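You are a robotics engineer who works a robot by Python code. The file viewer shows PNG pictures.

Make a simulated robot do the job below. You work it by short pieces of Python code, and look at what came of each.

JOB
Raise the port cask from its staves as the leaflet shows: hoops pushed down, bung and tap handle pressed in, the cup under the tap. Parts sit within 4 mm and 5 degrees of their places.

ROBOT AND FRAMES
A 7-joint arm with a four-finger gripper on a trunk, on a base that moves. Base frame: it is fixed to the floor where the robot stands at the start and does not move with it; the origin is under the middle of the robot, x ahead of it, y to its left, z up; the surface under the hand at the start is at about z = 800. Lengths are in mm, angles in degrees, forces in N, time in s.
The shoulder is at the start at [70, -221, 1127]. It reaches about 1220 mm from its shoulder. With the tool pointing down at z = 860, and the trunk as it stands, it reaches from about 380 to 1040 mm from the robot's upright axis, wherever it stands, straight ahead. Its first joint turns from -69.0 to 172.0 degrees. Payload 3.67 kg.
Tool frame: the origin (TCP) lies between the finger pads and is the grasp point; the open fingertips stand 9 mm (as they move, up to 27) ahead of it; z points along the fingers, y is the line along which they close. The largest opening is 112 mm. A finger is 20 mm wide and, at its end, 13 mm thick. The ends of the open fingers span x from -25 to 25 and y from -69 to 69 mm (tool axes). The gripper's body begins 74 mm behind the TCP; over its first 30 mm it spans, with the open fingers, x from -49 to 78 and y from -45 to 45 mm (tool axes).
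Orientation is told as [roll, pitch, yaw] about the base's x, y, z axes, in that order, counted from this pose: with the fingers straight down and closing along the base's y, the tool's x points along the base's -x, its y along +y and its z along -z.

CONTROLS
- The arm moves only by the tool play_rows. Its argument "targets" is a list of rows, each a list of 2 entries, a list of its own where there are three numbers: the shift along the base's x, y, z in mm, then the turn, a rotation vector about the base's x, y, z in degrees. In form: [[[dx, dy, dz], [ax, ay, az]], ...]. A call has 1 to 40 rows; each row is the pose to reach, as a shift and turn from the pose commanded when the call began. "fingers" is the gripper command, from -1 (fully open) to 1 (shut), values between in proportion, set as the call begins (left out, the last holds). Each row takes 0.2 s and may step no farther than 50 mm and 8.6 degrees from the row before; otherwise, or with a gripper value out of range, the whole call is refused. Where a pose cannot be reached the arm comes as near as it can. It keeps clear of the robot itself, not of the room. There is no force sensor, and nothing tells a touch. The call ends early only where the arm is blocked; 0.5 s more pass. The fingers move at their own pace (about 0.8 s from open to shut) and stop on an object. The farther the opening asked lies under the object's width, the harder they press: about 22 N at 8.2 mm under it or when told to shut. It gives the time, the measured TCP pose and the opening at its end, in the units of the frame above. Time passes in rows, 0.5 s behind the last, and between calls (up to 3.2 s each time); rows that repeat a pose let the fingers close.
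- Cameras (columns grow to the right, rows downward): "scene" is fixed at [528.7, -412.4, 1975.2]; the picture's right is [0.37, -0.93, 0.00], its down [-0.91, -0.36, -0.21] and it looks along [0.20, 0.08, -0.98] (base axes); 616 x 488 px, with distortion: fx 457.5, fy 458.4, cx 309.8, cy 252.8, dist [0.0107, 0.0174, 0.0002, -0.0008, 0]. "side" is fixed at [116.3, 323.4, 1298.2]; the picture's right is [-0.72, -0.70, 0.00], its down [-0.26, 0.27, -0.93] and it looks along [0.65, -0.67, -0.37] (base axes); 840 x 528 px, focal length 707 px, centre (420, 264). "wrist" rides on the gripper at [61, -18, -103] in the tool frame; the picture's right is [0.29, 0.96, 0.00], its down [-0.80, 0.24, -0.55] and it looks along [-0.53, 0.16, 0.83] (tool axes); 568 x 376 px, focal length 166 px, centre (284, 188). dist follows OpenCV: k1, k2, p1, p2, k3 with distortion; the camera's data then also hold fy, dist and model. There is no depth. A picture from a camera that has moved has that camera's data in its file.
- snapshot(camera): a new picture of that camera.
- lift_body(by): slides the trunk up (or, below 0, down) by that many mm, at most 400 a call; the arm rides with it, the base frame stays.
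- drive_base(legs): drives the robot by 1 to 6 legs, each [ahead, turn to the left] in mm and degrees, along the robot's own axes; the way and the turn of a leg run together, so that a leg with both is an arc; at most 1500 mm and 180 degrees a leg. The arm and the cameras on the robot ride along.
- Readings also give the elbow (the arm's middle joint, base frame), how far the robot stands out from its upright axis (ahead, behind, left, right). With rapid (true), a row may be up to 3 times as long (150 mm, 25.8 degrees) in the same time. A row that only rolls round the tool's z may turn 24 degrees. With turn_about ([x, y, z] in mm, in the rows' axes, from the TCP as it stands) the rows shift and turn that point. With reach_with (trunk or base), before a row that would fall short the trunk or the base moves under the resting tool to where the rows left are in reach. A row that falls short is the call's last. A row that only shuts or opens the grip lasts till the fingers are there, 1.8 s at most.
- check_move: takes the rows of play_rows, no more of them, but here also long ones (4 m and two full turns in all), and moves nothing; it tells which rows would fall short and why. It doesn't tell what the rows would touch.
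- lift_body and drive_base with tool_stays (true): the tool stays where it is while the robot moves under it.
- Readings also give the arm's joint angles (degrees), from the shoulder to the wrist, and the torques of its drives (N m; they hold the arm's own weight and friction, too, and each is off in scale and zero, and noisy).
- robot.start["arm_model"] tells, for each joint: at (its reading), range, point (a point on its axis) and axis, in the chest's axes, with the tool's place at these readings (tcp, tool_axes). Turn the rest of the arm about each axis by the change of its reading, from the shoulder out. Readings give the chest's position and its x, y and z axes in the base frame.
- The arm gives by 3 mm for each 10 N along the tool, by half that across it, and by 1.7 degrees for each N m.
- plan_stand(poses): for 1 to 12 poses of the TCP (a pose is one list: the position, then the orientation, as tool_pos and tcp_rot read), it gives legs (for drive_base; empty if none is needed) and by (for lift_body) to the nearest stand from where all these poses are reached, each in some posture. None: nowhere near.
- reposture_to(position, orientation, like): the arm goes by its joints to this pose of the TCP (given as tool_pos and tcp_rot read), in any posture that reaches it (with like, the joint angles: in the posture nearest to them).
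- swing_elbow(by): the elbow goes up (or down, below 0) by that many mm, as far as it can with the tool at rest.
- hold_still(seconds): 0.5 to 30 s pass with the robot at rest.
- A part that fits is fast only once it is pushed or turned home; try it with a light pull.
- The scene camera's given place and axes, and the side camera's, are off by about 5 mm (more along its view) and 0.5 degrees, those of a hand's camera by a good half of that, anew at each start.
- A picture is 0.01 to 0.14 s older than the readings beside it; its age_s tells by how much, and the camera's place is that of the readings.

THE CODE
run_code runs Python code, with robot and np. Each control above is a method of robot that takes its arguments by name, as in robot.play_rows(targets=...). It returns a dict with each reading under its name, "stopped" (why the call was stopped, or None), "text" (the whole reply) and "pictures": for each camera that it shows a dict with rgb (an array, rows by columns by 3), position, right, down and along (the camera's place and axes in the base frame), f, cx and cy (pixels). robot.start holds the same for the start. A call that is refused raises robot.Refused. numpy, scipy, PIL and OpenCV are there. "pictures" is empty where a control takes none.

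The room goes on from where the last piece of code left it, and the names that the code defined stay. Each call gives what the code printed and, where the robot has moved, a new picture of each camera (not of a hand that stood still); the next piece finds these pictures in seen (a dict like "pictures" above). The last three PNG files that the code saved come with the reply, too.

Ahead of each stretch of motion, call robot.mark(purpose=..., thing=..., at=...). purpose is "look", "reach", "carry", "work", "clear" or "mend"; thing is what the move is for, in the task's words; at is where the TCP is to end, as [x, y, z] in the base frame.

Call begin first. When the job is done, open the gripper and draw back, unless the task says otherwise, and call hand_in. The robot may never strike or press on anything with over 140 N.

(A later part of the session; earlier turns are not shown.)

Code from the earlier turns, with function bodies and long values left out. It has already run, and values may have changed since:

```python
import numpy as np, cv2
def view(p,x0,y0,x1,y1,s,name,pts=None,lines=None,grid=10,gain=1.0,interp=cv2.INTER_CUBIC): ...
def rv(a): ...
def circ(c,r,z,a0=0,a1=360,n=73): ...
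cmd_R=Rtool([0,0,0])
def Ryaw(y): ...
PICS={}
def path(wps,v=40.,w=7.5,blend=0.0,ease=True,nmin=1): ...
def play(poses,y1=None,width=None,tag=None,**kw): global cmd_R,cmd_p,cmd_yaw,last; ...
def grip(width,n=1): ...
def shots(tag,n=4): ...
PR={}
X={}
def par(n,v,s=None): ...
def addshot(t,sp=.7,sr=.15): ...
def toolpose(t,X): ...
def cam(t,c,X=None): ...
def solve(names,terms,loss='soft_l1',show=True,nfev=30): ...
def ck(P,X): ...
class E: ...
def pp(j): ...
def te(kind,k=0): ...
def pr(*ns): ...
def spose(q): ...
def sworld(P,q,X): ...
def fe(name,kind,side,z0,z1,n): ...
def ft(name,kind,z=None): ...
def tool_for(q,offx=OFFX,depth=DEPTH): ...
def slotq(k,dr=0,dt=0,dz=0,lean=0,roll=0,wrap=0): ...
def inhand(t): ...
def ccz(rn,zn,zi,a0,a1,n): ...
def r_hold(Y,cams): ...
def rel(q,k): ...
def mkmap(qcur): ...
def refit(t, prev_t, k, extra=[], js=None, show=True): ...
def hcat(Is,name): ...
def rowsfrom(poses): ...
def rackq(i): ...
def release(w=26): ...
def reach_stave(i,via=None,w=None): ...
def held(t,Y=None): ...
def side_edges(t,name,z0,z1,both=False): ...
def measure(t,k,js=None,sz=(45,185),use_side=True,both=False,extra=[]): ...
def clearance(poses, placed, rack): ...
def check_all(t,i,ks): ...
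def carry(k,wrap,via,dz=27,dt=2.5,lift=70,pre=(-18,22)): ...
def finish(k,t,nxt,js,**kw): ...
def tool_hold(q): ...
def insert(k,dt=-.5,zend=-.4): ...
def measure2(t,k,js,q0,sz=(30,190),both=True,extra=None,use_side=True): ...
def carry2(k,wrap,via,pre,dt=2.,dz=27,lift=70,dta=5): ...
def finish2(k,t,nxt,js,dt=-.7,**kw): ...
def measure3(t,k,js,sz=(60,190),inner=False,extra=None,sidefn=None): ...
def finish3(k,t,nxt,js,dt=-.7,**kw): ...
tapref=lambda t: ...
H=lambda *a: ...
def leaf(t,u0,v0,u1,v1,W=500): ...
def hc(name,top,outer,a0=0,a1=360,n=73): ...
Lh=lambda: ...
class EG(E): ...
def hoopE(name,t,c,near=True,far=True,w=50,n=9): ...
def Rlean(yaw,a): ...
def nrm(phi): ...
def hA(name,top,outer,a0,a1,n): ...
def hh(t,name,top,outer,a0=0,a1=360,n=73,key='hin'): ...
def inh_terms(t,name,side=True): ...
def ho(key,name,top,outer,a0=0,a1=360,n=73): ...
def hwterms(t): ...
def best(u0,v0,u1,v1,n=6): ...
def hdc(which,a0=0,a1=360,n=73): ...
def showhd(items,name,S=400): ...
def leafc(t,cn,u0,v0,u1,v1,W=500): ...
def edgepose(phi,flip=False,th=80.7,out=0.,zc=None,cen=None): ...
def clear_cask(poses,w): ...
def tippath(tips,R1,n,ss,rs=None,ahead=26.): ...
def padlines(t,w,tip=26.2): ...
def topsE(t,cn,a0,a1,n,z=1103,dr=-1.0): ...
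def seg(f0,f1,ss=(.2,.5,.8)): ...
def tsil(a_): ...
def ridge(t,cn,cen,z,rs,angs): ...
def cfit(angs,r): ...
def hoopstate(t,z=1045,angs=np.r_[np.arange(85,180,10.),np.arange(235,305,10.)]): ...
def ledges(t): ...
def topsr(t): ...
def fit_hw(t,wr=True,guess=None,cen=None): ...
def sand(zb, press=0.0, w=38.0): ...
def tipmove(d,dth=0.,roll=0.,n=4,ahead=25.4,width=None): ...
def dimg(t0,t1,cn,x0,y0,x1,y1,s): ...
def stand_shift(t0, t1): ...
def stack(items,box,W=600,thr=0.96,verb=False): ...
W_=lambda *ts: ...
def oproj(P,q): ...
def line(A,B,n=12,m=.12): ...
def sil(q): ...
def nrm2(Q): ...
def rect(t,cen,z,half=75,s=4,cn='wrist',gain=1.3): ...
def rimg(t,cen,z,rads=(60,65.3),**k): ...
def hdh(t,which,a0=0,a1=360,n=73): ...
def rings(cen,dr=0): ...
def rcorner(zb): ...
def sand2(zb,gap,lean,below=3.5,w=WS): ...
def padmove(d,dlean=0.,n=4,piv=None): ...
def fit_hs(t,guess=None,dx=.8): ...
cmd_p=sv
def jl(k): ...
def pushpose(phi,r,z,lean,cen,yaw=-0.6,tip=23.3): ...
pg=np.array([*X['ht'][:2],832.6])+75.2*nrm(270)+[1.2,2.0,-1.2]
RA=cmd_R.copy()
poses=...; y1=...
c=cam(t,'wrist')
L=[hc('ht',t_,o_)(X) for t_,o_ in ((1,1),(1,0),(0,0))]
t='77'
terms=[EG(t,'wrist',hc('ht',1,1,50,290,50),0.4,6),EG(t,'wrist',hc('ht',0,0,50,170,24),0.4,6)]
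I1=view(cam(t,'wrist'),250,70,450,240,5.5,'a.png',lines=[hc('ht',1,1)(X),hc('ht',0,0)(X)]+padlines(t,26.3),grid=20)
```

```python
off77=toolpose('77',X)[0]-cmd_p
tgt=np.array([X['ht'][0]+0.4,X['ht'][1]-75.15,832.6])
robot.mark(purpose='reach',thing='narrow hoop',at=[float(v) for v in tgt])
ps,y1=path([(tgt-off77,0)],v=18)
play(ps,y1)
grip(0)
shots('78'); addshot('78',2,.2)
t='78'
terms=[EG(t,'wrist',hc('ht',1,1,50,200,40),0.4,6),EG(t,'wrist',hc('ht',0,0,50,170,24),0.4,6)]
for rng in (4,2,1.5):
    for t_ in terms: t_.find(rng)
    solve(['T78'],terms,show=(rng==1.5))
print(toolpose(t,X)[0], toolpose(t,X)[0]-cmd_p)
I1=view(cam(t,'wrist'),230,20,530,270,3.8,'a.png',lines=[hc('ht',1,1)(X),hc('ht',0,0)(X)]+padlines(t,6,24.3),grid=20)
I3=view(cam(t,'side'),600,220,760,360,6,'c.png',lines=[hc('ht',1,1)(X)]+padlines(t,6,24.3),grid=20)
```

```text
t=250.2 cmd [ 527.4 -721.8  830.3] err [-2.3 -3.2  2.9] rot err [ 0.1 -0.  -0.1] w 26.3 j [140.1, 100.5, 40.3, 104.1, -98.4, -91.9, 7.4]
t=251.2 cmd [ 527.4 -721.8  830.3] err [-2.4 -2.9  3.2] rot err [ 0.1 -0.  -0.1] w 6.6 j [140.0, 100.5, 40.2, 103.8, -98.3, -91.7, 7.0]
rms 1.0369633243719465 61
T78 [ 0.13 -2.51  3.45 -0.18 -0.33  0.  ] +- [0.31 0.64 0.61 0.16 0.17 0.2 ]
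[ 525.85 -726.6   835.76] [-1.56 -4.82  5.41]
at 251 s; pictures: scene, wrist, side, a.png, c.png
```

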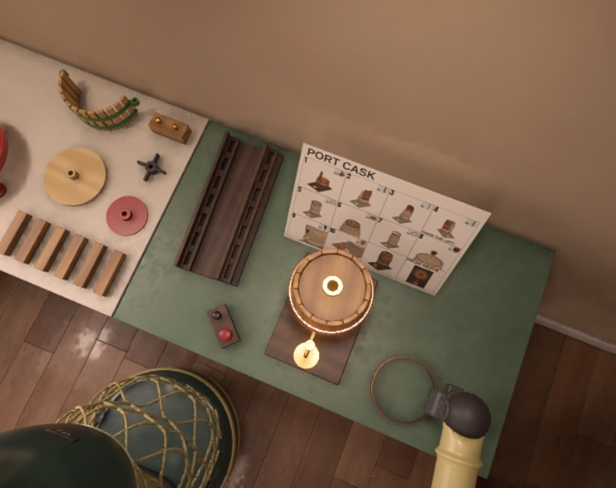

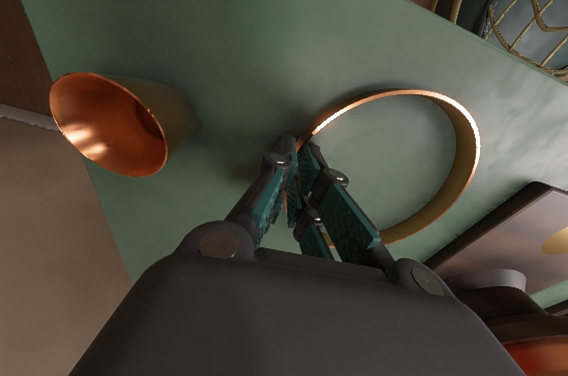

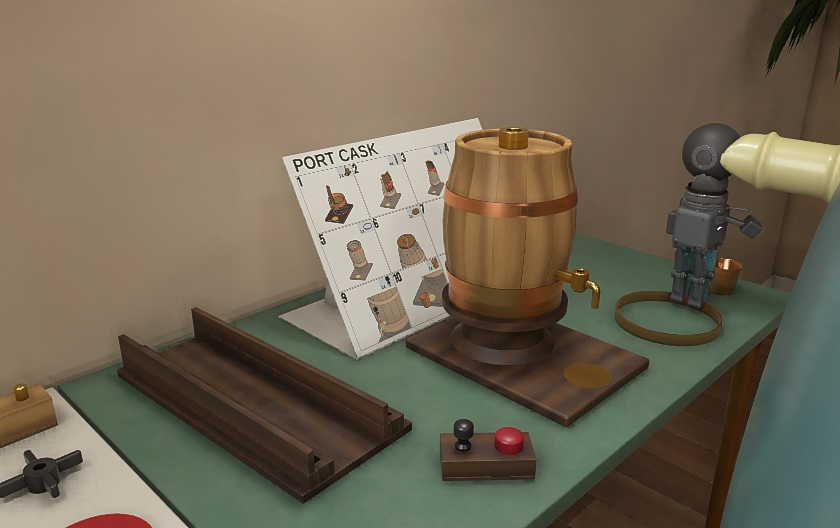

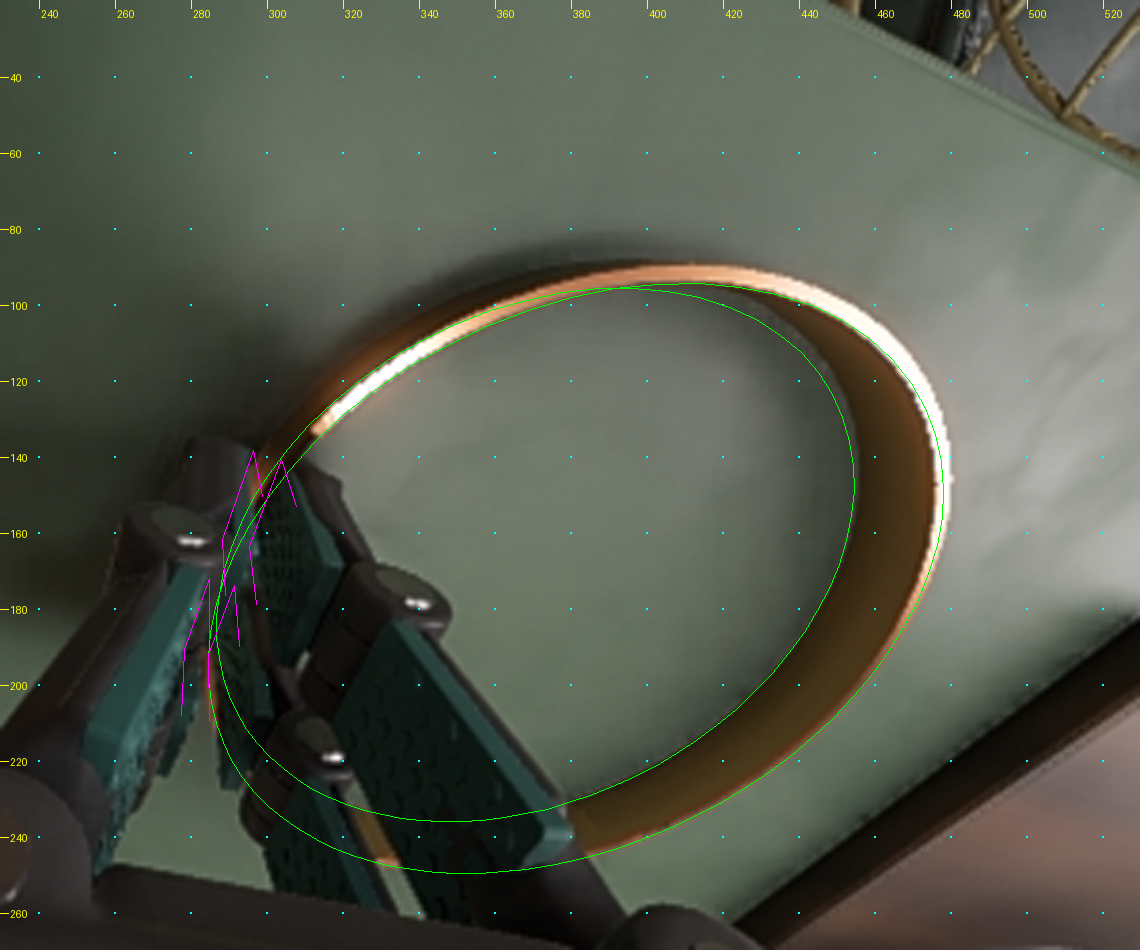

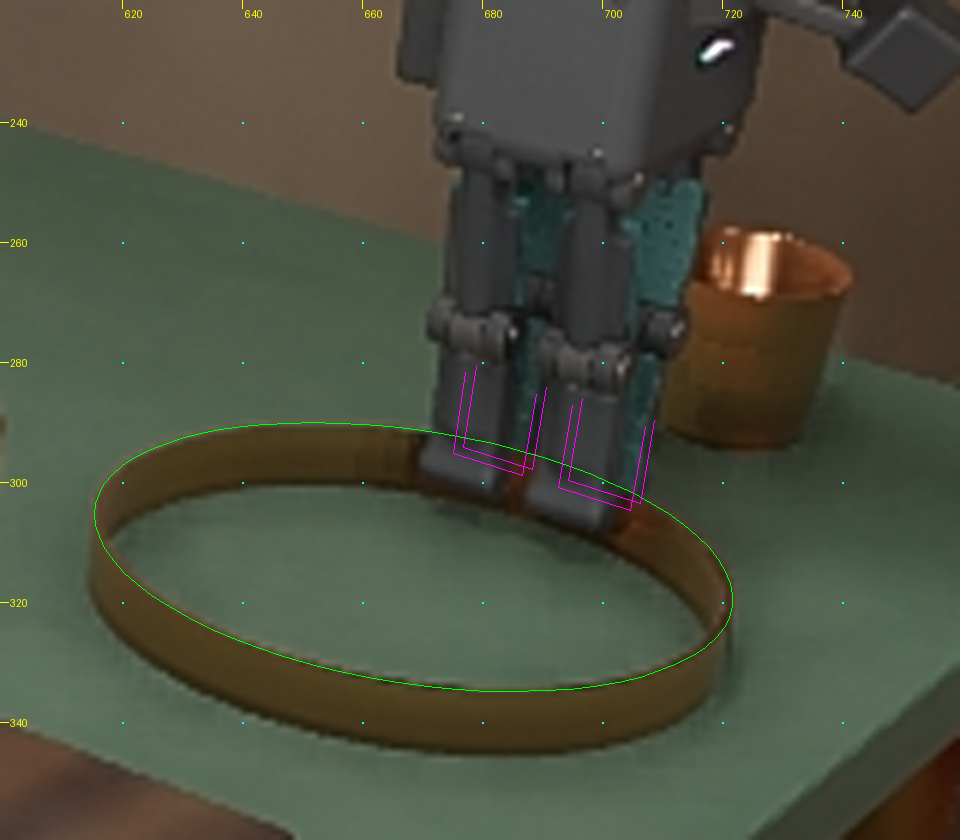

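```python
t='78'
X['T78']=np.array([2.2,0,-.5,0,0,0.])
terms=[EG(t,'wrist',hc('ht',1,1,50,210,40),0.4,6),EG(t,'wrist',hc('ht',0,0,50,150,24),0.4,6)]
for rng in (2.5,2,1.5):
    for t_ in terms: t_.find(rng)
    solve(['T78'],terms,show=(rng==1.5))
tp,tR=toolpose(t,X); print(tp, tp-cmd_p)
Hc0=tR.T@(np.array([*X['ht'][:2],X['zt'][0]])-tp); HR0=tR.T.copy(); print(Hc0)
par('hin',[0]*6,[2,1,2,3,3,3])
I1=view(cam(t,'wrist'),230,20,530,270,3.8,'a.png',lines=[hc('ht',1,1)(X),hc('ht',0,0)(X)]+padlines(t,6,24.3),grid=20)
```

```text
rms 0.646076203864866 69
T78 [ 2.36  0.42  1.34 -0.14 -0.03 -0.03] +- [0.31 0.52 0.56 0.14 0.16 0.2 ]
[ 528.08 -723.67  833.65] [ 0.66 -1.89  3.31]
[ 0.41 74.76 34.53]
at 251 s; pictures: a.png
```

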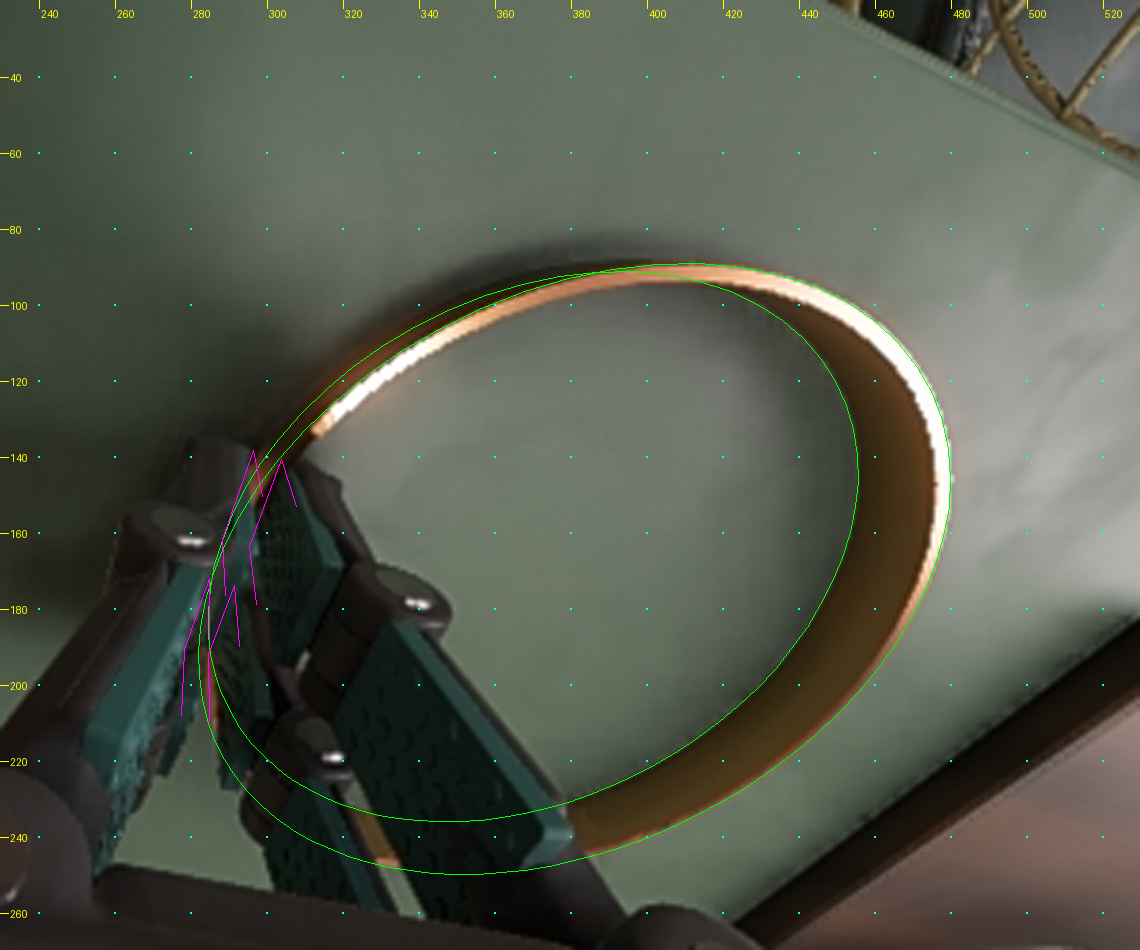

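```python
offc=np.array([-0.8,-2.6,2.8])
tgt=np.array([656.4,-400.7-75.0,1160.])
ps,y1=path([([529,-722,890],0),([580,-700,1130],0),([615,-630,1178],0),([650,-500,1175],0),(tgt-offc,0)],v=40,blend=0.9)
print(len(ps)); 
for p,R in ps:
    c_h=p+R@Hc0; print(p.round(0),'hoop ctr dist',np.hypot(*(c_h[:2]-X['C'])).round(0),'z',c_h[2].round(0))
print(robot.check_move(targets=rowsfrom(ps))['text'])
```

```text
17
[ 528. -722.  850.] hoop ctr dist 279.0 z 816.0
[ 530. -722.  886.] hoop ctr dist 278.0 z 851.0
[ 536. -719.  921.] hoop ctr dist 273.0 z 887.0
[ 543. -716.  956.] hoop ctr dist 267.0 z 922.0
[ 550. -713.  991.] hoop ctr dist 260.0 z 957.0
[ 558. -710. 1026.] hoop ctr dist 255.0 z 992.0
[ 565. -706. 1061.] hoop ctr dist 249.0 z 1027.0
[ 573. -703. 1096.] hoop ctr dist 243.0 z 1062.0
[ 581. -696. 1129.] hoop ctr dist 233.0 z 1094.0
[ 594. -672. 1150.] hoop ctr dist 206.0 z 1115.0
[ 608. -644. 1168.] hoop ctr dist 176.0 z 1134.0
[ 619. -613. 1177.] hoop ctr dist 143.0 z 1143.0
[ 629. -578. 1177.] hoop ctr dist 107.0 z 1142.0
[ 638. -544. 1176.] hoop ctr dist 71.0 z 1141.0
[ 648. -509. 1174.] hoop ctr dist 35.0 z 1140.0
[ 654. -485. 1165.] hoop ctr dist 10.0 z 1130.0
[ 657. -473. 1157.] hoop ctr dist 2.0 z 1123.0
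every row is in reach
at 251 s; pictures: scene, wrist, side
```

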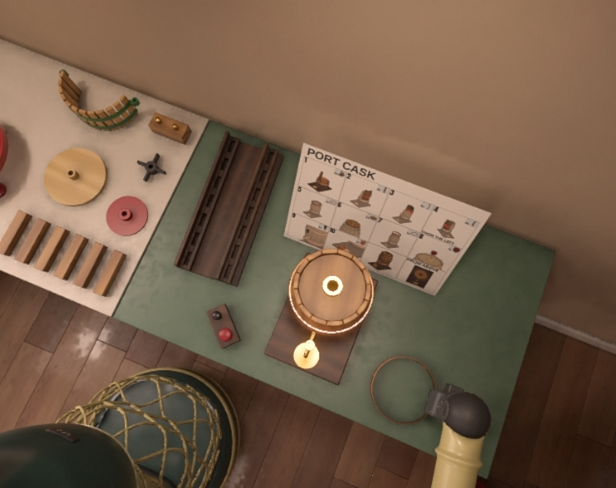

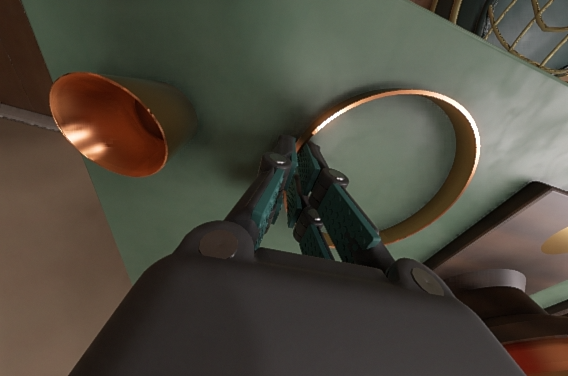

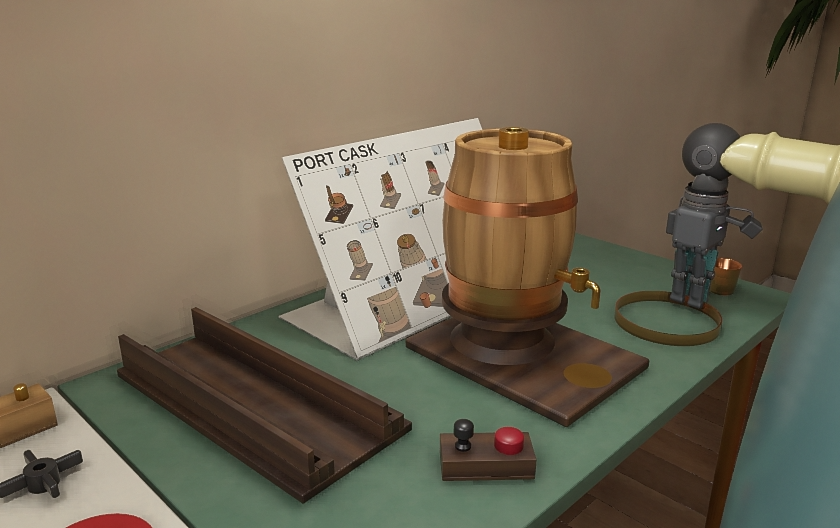

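```python
robot.mark(purpose='carry',thing='narrow hoop',at=[float(v) for v in tgt])
ps_rest=ps[11:]
play(ps[:11],0)
shots('79'); addshot('79',2,.2)
t='79'
X['hin'][:]=0
I1=view(cam(t,'wrist'),230,20,530,270,3.8,'a.png',lines=[hh(t,'ht',1,1)(X),hh(t,'ht',0,0)(X)]+padlines(t,6,24.3),grid=20)
I3=view(cam(t,'side'),440,40,720,200,4,'c.png',lines=[hh(t,'ht',1,1)(X),hh(t,'ht',0,1)(X)]+padlines(t,6,24.3),grid=20)
```

```text
t=254.8 cmd [ 607.9 -644.  1168.1] err [ -1.5 -11.1  -4.3] rot err [ 0.1 -0.  -0.1] w 7.3 j [147.6, 78.0, 53.1, 95.0, -78.2, -109.0, 15.3]
at 255 s; pictures: scene, wrist, side, a.png, c.png
```

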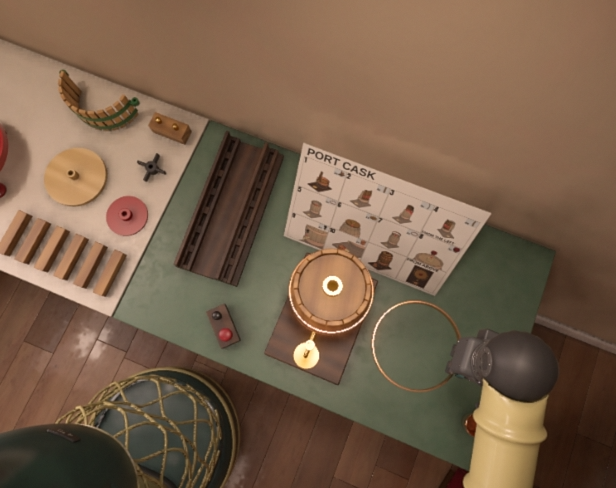

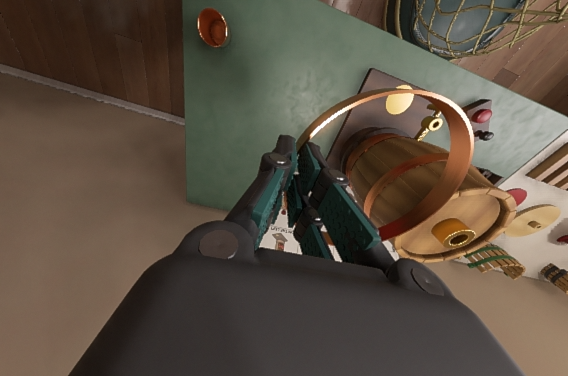

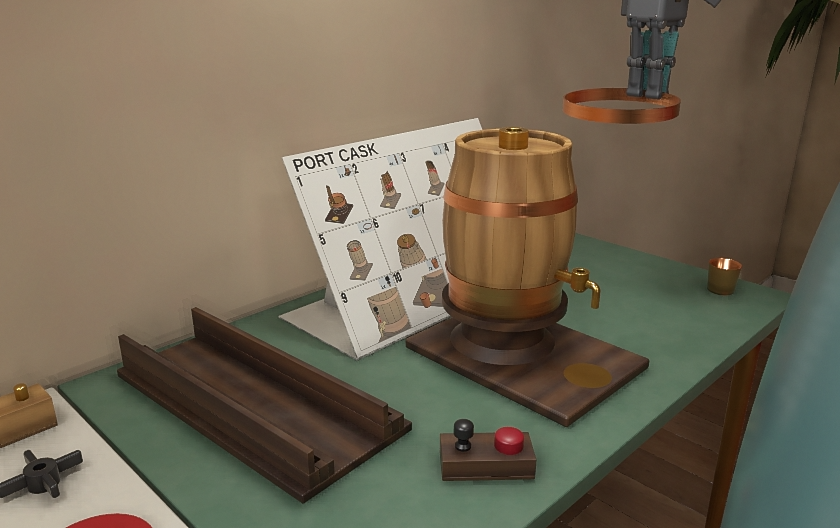

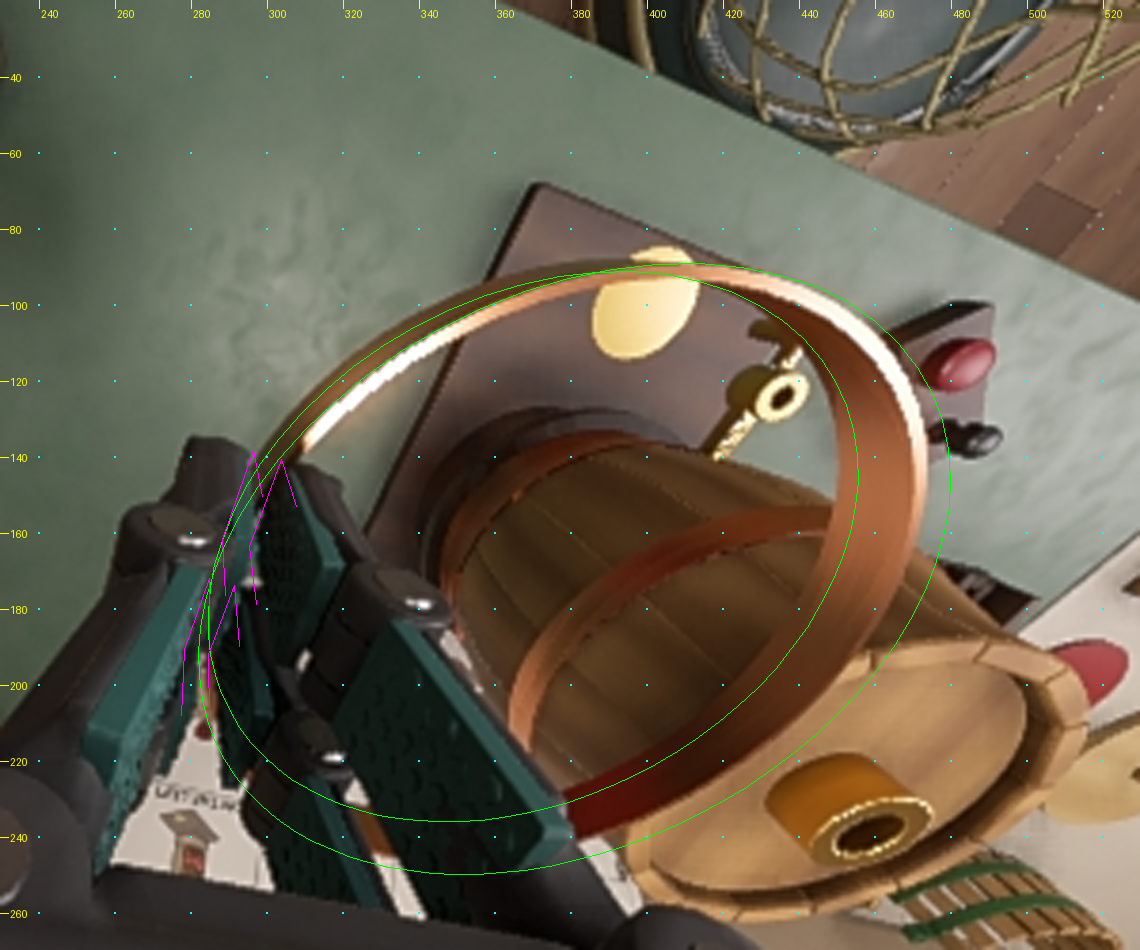

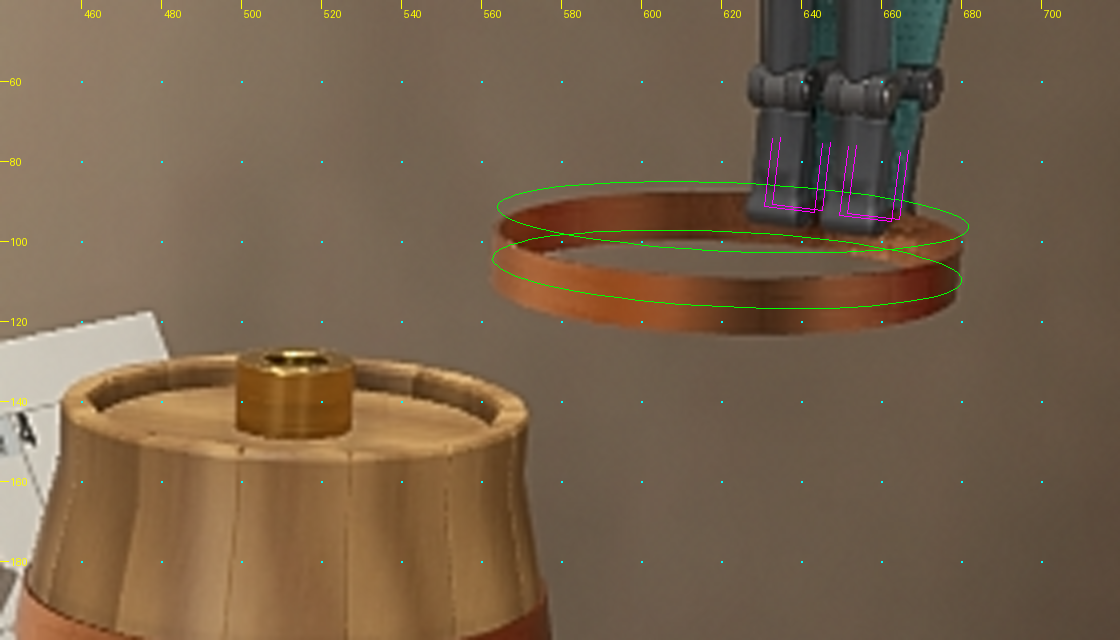

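```python
t='79'
par('T79',[0]*6,[4,4,4,.2,.2,.2])
X['hin'][:]=[0,0,0,3,0,0]
def showh(t,box=(440,40,720,200)):
    I1=view(cam(t,'wrist'),230,20,530,270,3.8,'a.png',lines=[hh(t,'ht',1,1)(X),hh(t,'ht',0,0)(X),(hh(t,'ht',0,1)(X),(0,200,255))],grid=20)
    I3=view(cam(t,'side'),*box,4,'c.png',lines=[hh(t,'ht',1,1)(X),hh(t,'ht',0,1)(X)]+padlines(t,6,24.3),grid=20)
terms=[E(t,'wrist',hh(t,'ht',1,1,40,150,30),0.4,8),E(t,'wrist',hh(t,'ht',0,0,40,130,24),0.4,8),E(t,'wrist',hh(t,'ht',1,0,170,240,16),0.4,8),E(t,'wrist',hh(t,'ht',0,1,185,240,12),0.4,8),
       E(t,'side',hh(t,'ht',0,1,50,190,24),0.4,6),E(t,'side',hh(t,'ht',1,1,320,390,12),0.4,6),E(t,'side',hh(t,'ht',1,0,60,190,20),0.4,6)]
for rng in (3,2,1.5,1.5):
    for t_ in terms: t_.find(rng)
    solve(['hin','T79'],terms,show=(rng==1.5))
print(toolpose(t,X)[0]-cmd_p, PICS[t]['wrist']['position']-PICS[t]['wrist']['tR']@np.array([61,-18,-103.])-cmd_p)
showh(t)
```

```text
rms 0.6491009637125635 144
hin [-0.32  1.74  1.74  2.11 -0.22 -0.5 ] +- [1.48 0.28 0.52 0.14 0.12 1.13]
T79 [ 0.91 -2.84 -1.47 -0.17  0.13 -0.  ] +- [1.68 2.62 0.73 0.15 0.13 0.2 ]
rms 0.6548148639978019 144
hin [-0.3   1.77  1.81  2.09 -0.23 -0.49] +- [1.49 0.28 0.52 0.14 0.12 1.13]
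T79 [ 0.93 -2.76 -1.43 -0.17  0.12 -0.  ] +- [1.68 2.63 0.73 0.15 0.13 0.2 ]
[  0.13 -10.57  -4.49] [ -0.87 -12.32  -4.86]
at 255 s; pictures: a.png, c.png
```

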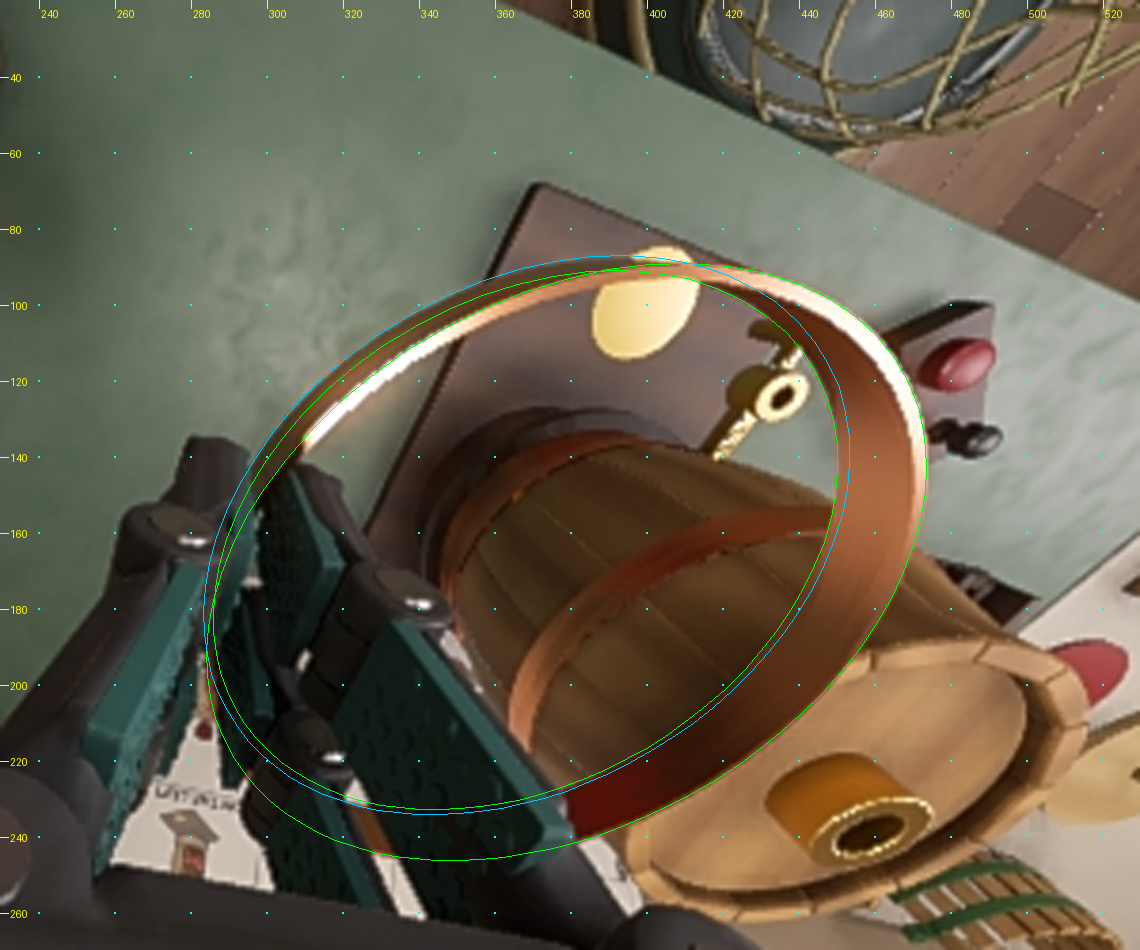

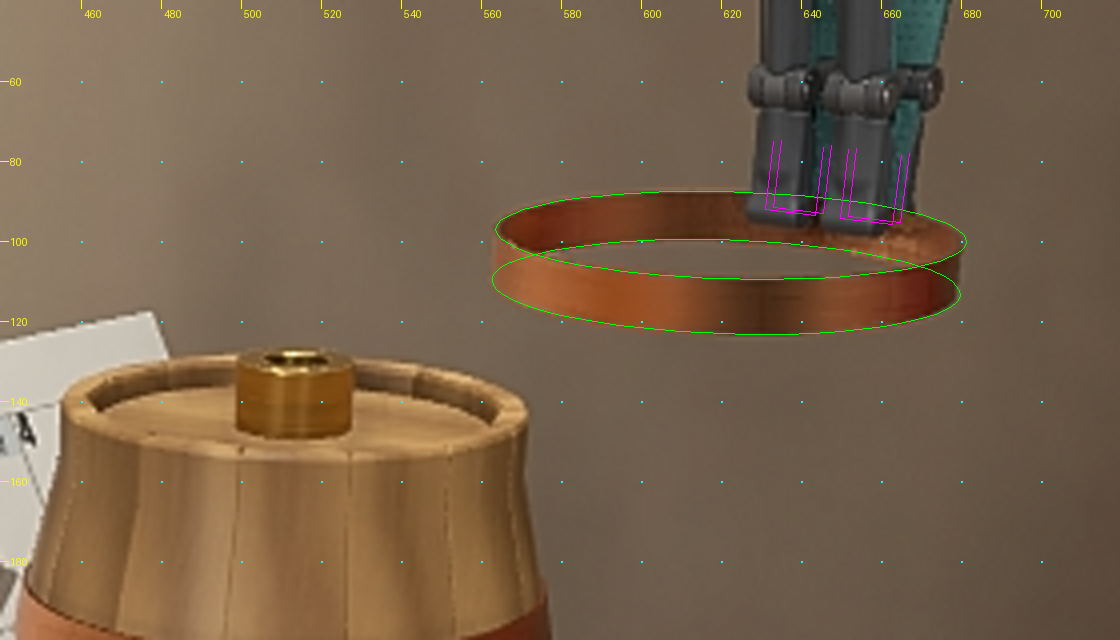

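```python
def hoopQ():
    d=X['hin']; g=np.array([0,0,20.]); return (Hc0-g)@rv(d[3:]).T+g+d[:3], rv(d[3:])@HR0
Q,HRt=hoopQ(); print(Q)
nz=(Ryaw(0)@HRt)[:,2]; print('hoop normal',nz)
ax=np.cross(nz,[0,0,1]); Rl=rv(np.degrees(ax))@Ryaw(0); print((Rl@HRt)[:,2])
tg=np.array([656.4,-400.7,1119.])-Rl@Q; print(tg)
robot.mark(purpose='carry',thing='narrow hoop',at=[float(v) for v in tg])
ps,y1=path([([619,-612,1180],(0,rv(np.degrees(ax)*.3)@Ryaw(0))),([650,-500,1178],(0,Rl)),(tg-offc,(0,Rl))],v=35,blend=0.7)
for p,R in ps:
    c_h=p+R@Q; print(p.round(0),'hoop ctr dist',np.hypot(*(c_h[:2]-X['C'])).round(0),'z',c_h[2].round(0))
play(ps,y1)
shots('80'); addshot('80',3,.2); t='80'
I1=view(cam(t,'wrist'),230,20,530,270,3.8,'a.png',lines=[hh(t,'ht',0,0)(X),(circ(X['tops'][:2],74.9,1103),(255,0,255))],grid=20)
I3=view(cam(t,'side'),435,70,595,190,6,'c.png',lines=[hh(t,'ht',1,1)(X),hh(t,'ht',0,1)(X),(circ(X['tops'][:2],74.9,1103),(255,0,255))],grid=20)
I3=view(cam(t,'scene'),275,225,405,345,7,'b.png',lines=[hh(t,'ht',1,1)(X),(circ(X['tops'][:2],74.9,1103),(255,0,255))],grid=20)
```

```text
[ 0.69 75.94 39.07]
hoop normal [-0.    0.04  1.  ]
[-0.  0.  1.]
[ 657.26 -477.99 1155.32]
[ 613. -631. 1173.] hoop ctr dist 160.0 z 1134.0
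[ 621. -605. 1179.] hoop ctr dist 134.0 z 1141.0
[ 628. -578. 1179.] hoop ctr dist 105.0 z 1142.0
[ 636. -551. 1179.] hoop ctr dist 77.0 z 1142.0
[ 643. -524. 1178.] hoop ctr dist 49.0 z 1142.0
[ 651. -499. 1174.] hoop ctr dist 22.0 z 1138.0
[ 656. -483. 1160.] hoop ctr dist 6.0 z 1124.0
[ 658. -475. 1153.] hoop ctr dist 2.0 z 1116.0
t=257.7 cmd [ 658.1 -475.4 1152.5] err [-2.5 -4.3  1.1] rot err [ 0.15 -0.06 -0.11] w 7.3 j [141.7, 67.2, 53.5, 101.4, -67.9, -97.7, 30.0]
at 258 s; pictures: scene, wrist, side, a.png, c.png, b.png
```

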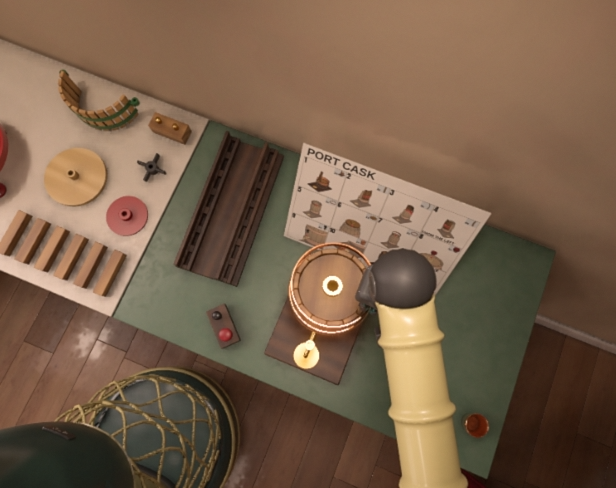

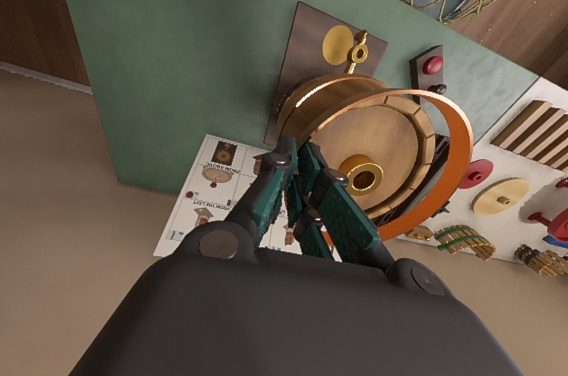

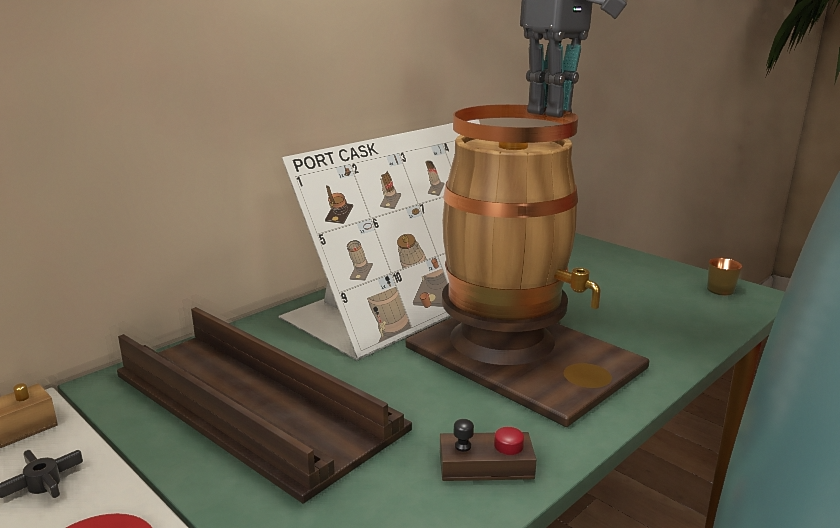

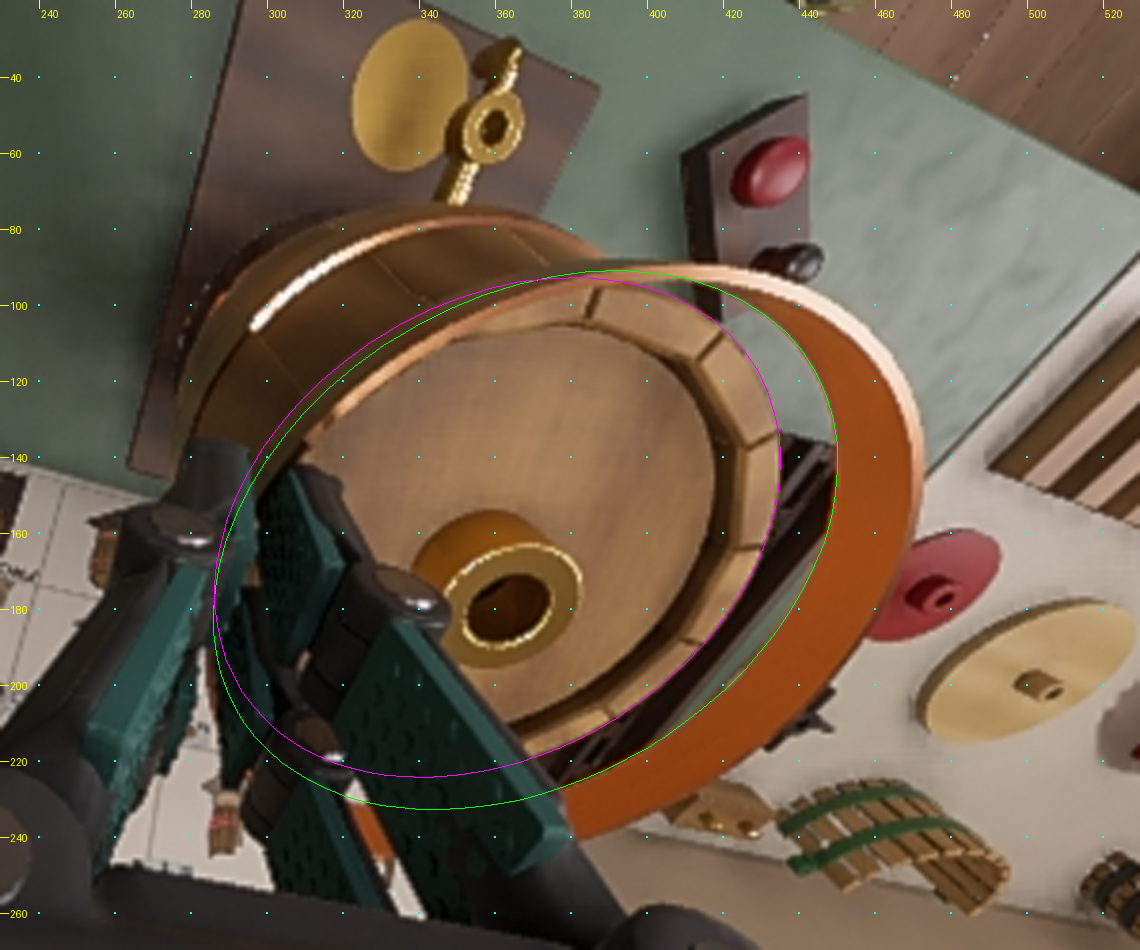

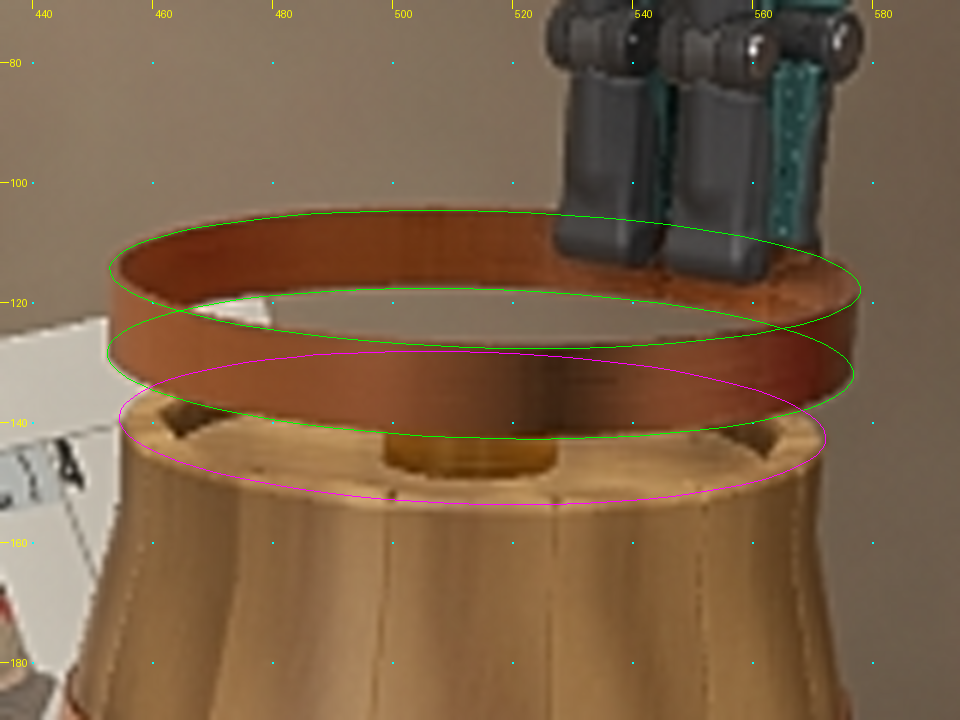

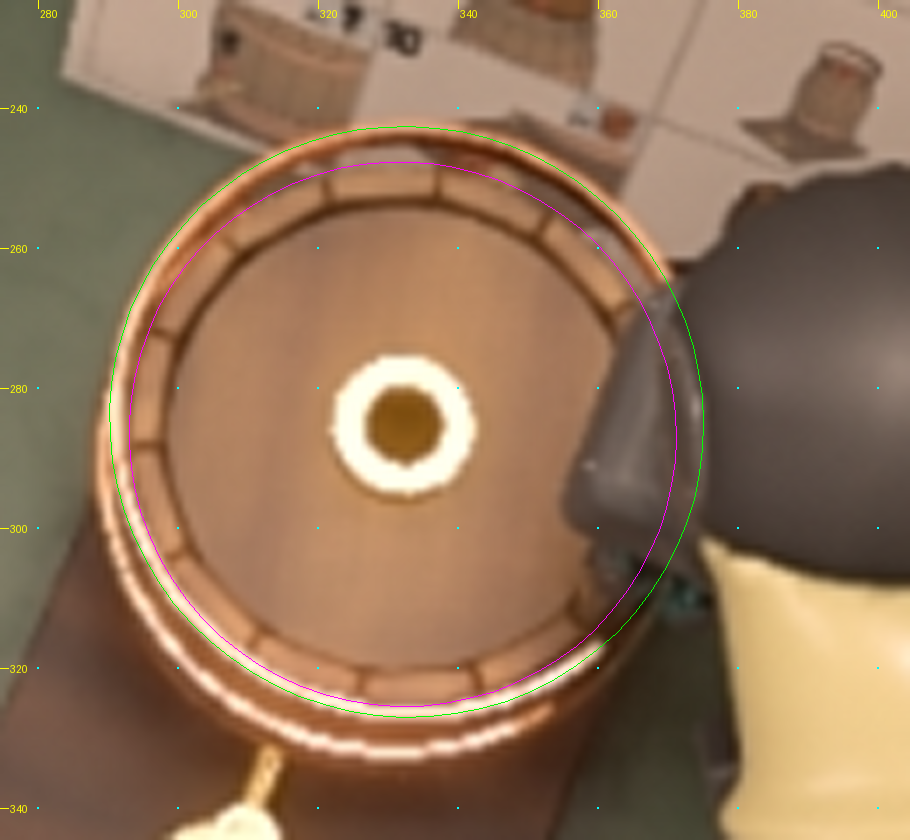

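```python
t='80'
def tc(r_off,a0,a1,n,z=1103): return lambda X: circ(X['tops'][:2],X['tops'][2]+r_off,z,a0,a1,n)
PR['tops']=(X['tops'].copy(),np.array([.5,.5,.3]))
terms=[E(t,'wrist',hh(t,'ht',1,1,40,150,30),0.4,8),E(t,'wrist',hh(t,'ht',0,0,30,130,24),0.4,8),E(t,'wrist',hh(t,'ht',1,0,170,240,16),0.4,8),
       E(t,'wrist',tc(0,20,140,30),0.4,8),
       E(t,'side',hh(t,'ht',0,1,50,190,24),0.4,6),E(t,'side',hh(t,'ht',1,1,320,390,12),0.4,6),E(t,'side',hh(t,'ht',1,0,60,190,20),0.4,6),
       E(t,'side',seg(lambda X:np.array([[0,0,0]])) if 0 else tc(0,30,70,8),0.4,6),E(t,'side',tc(0,195,235,8),0.4,6),
       EG(t,'scene',hh(t,'ht',1,1,30,110,14),0.5,6)]
for rng in (2.5,1.5,1.5):
    for t_ in terms: t_.find(rng)
    solve(['hin','T80','tops'],terms,show=False)
solve(['hin','T80','tops'],terms)
tp,tR=toolpose(t,X); Q,HRt=hoopQ(); cH=tp+tR@Q; print('tool-cmd',tp-cmd_p,'hoop centre',cH,'normal',(tR@HRt)[:,2],'tops',X['tops'])
I1=view(cam(t,'wrist'),280,70,490,250,5.4,'a.png',lines=[hh(t,'ht',0,0)(X),hh(t,'ht',1,1)(X),(circ(X['tops'][:2],74.9,1103),(255,0,255)),(circ(X['tops'][:2],18.7,1116),(255,0,255)),(circ(X['tops'][:2],10.8,1116),(255,0,255))],grid=20)
I3=view(cam(t,'side'),435,90,595,170,7,'c.png',lines=[hh(t,'ht',1,1)(X),hh(t,'ht',0,1)(X),(circ(X['tops'][:2],74.9,1103),(255,0,255))],grid=20)
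```

```text
rms 0.7253455425999359 188
hin [-0.    1.15  1.48  2.22 -0.18 -0.21] +- [1.56 0.36 0.54 0.14 0.13 1.18]
T80 [ 0.14  0.71  0.34 -0.01 -0.04  0.  ] +- [0.44 0.41 0.52 0.14 0.13 0.2 ]
tops [ 656.52 -399.55   74.49] +- [0.29 0.32 0.16]
tool-cmd [-1.68 -2.14  0.95] hoop centre [ 655.71 -400.86 1117.41] normal [0. 0. 1.] tops [ 656.52 -399.55   74.49]
at 258 s; pictures: a.png, c.png
```

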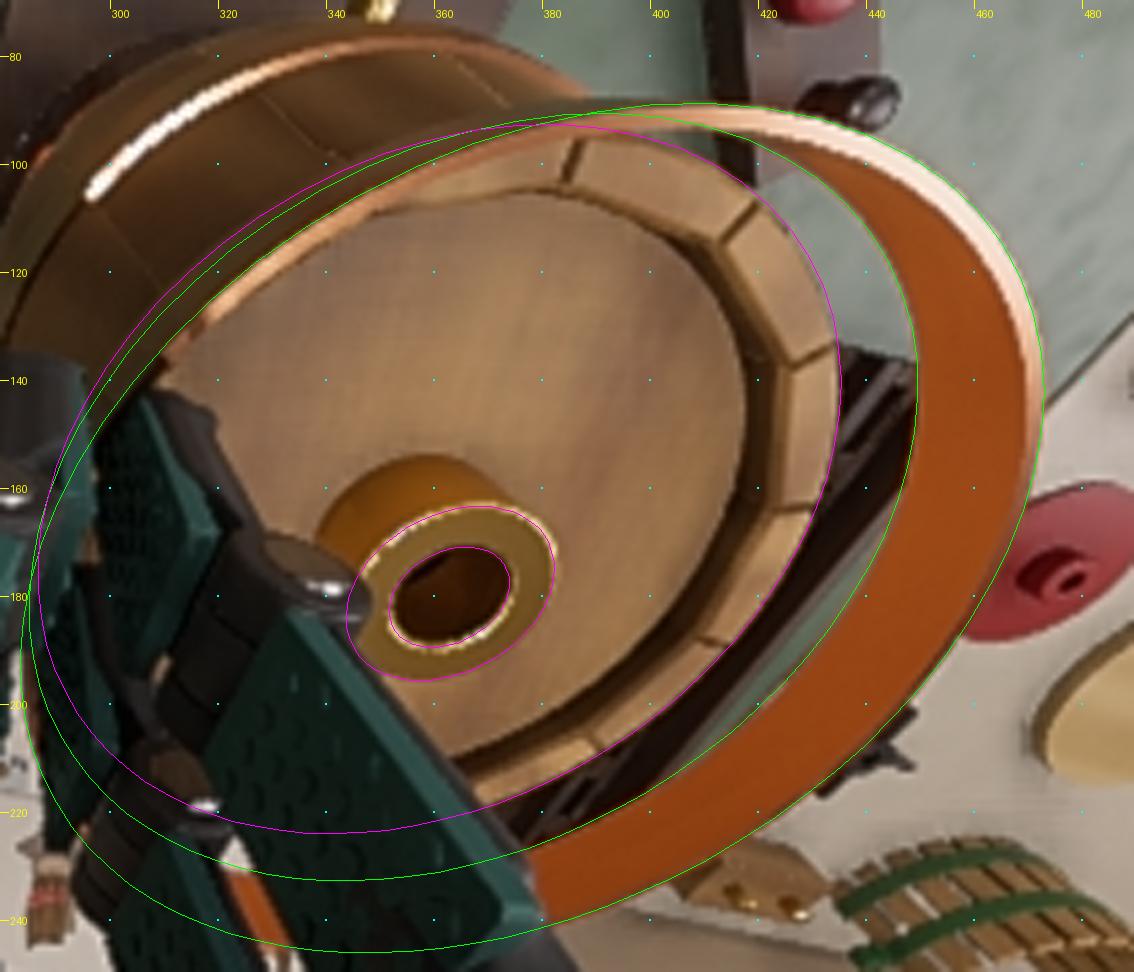

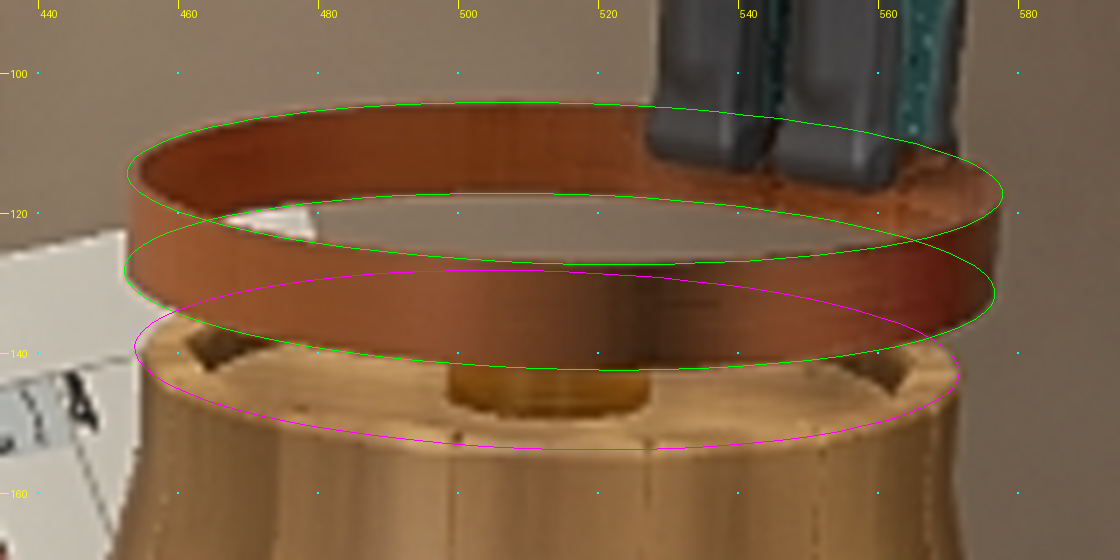

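```python
p1=cmd_p+[0.7,0.9,-18.5]
robot.mark(purpose='carry',thing='narrow hoop',at=[float(v) for v in p1+[-1.7,-2.1,1-5.5]])
ps,y1=path([(cmd_p+[0.7,0.9,-8],(0,cmd_R)),(p1,(0,cmd_R))],v=7)
play(ps,y1)
shots('81'); addshot('81',3,.2); t='81'
X['T81']=X['T80'].copy()
I1=view(cam(t,'wrist'),280,70,490,250,5.4,'a.png',lines=[hh(t,'ht',0,0)(X),hh(t,'ht',1,1)(X),(circ(X['tops'][:2],74.9,1103),(255,0,255)),(circ(X['tops'][:2],10.8,1116),(255,0,255))],grid=20)
I3=view(cam(t,'side'),435,90,595,170,7,'c.png',lines=[hh(t,'ht',1,1)(X),hh(t,'ht',0,1)(X)],grid=20)
```

```text
t=258.9 cmd [ 658.8 -474.5 1134. ] err [-2.1 -2.9  1.3] rot err [ 0.15 -0.06 -0.21] w 7.3 j [141.0, 67.6, 52.7, 102.2, -68.6, -96.2, 30.2]
at 259 s; pictures: scene, wrist, side, a.png, c.png
```

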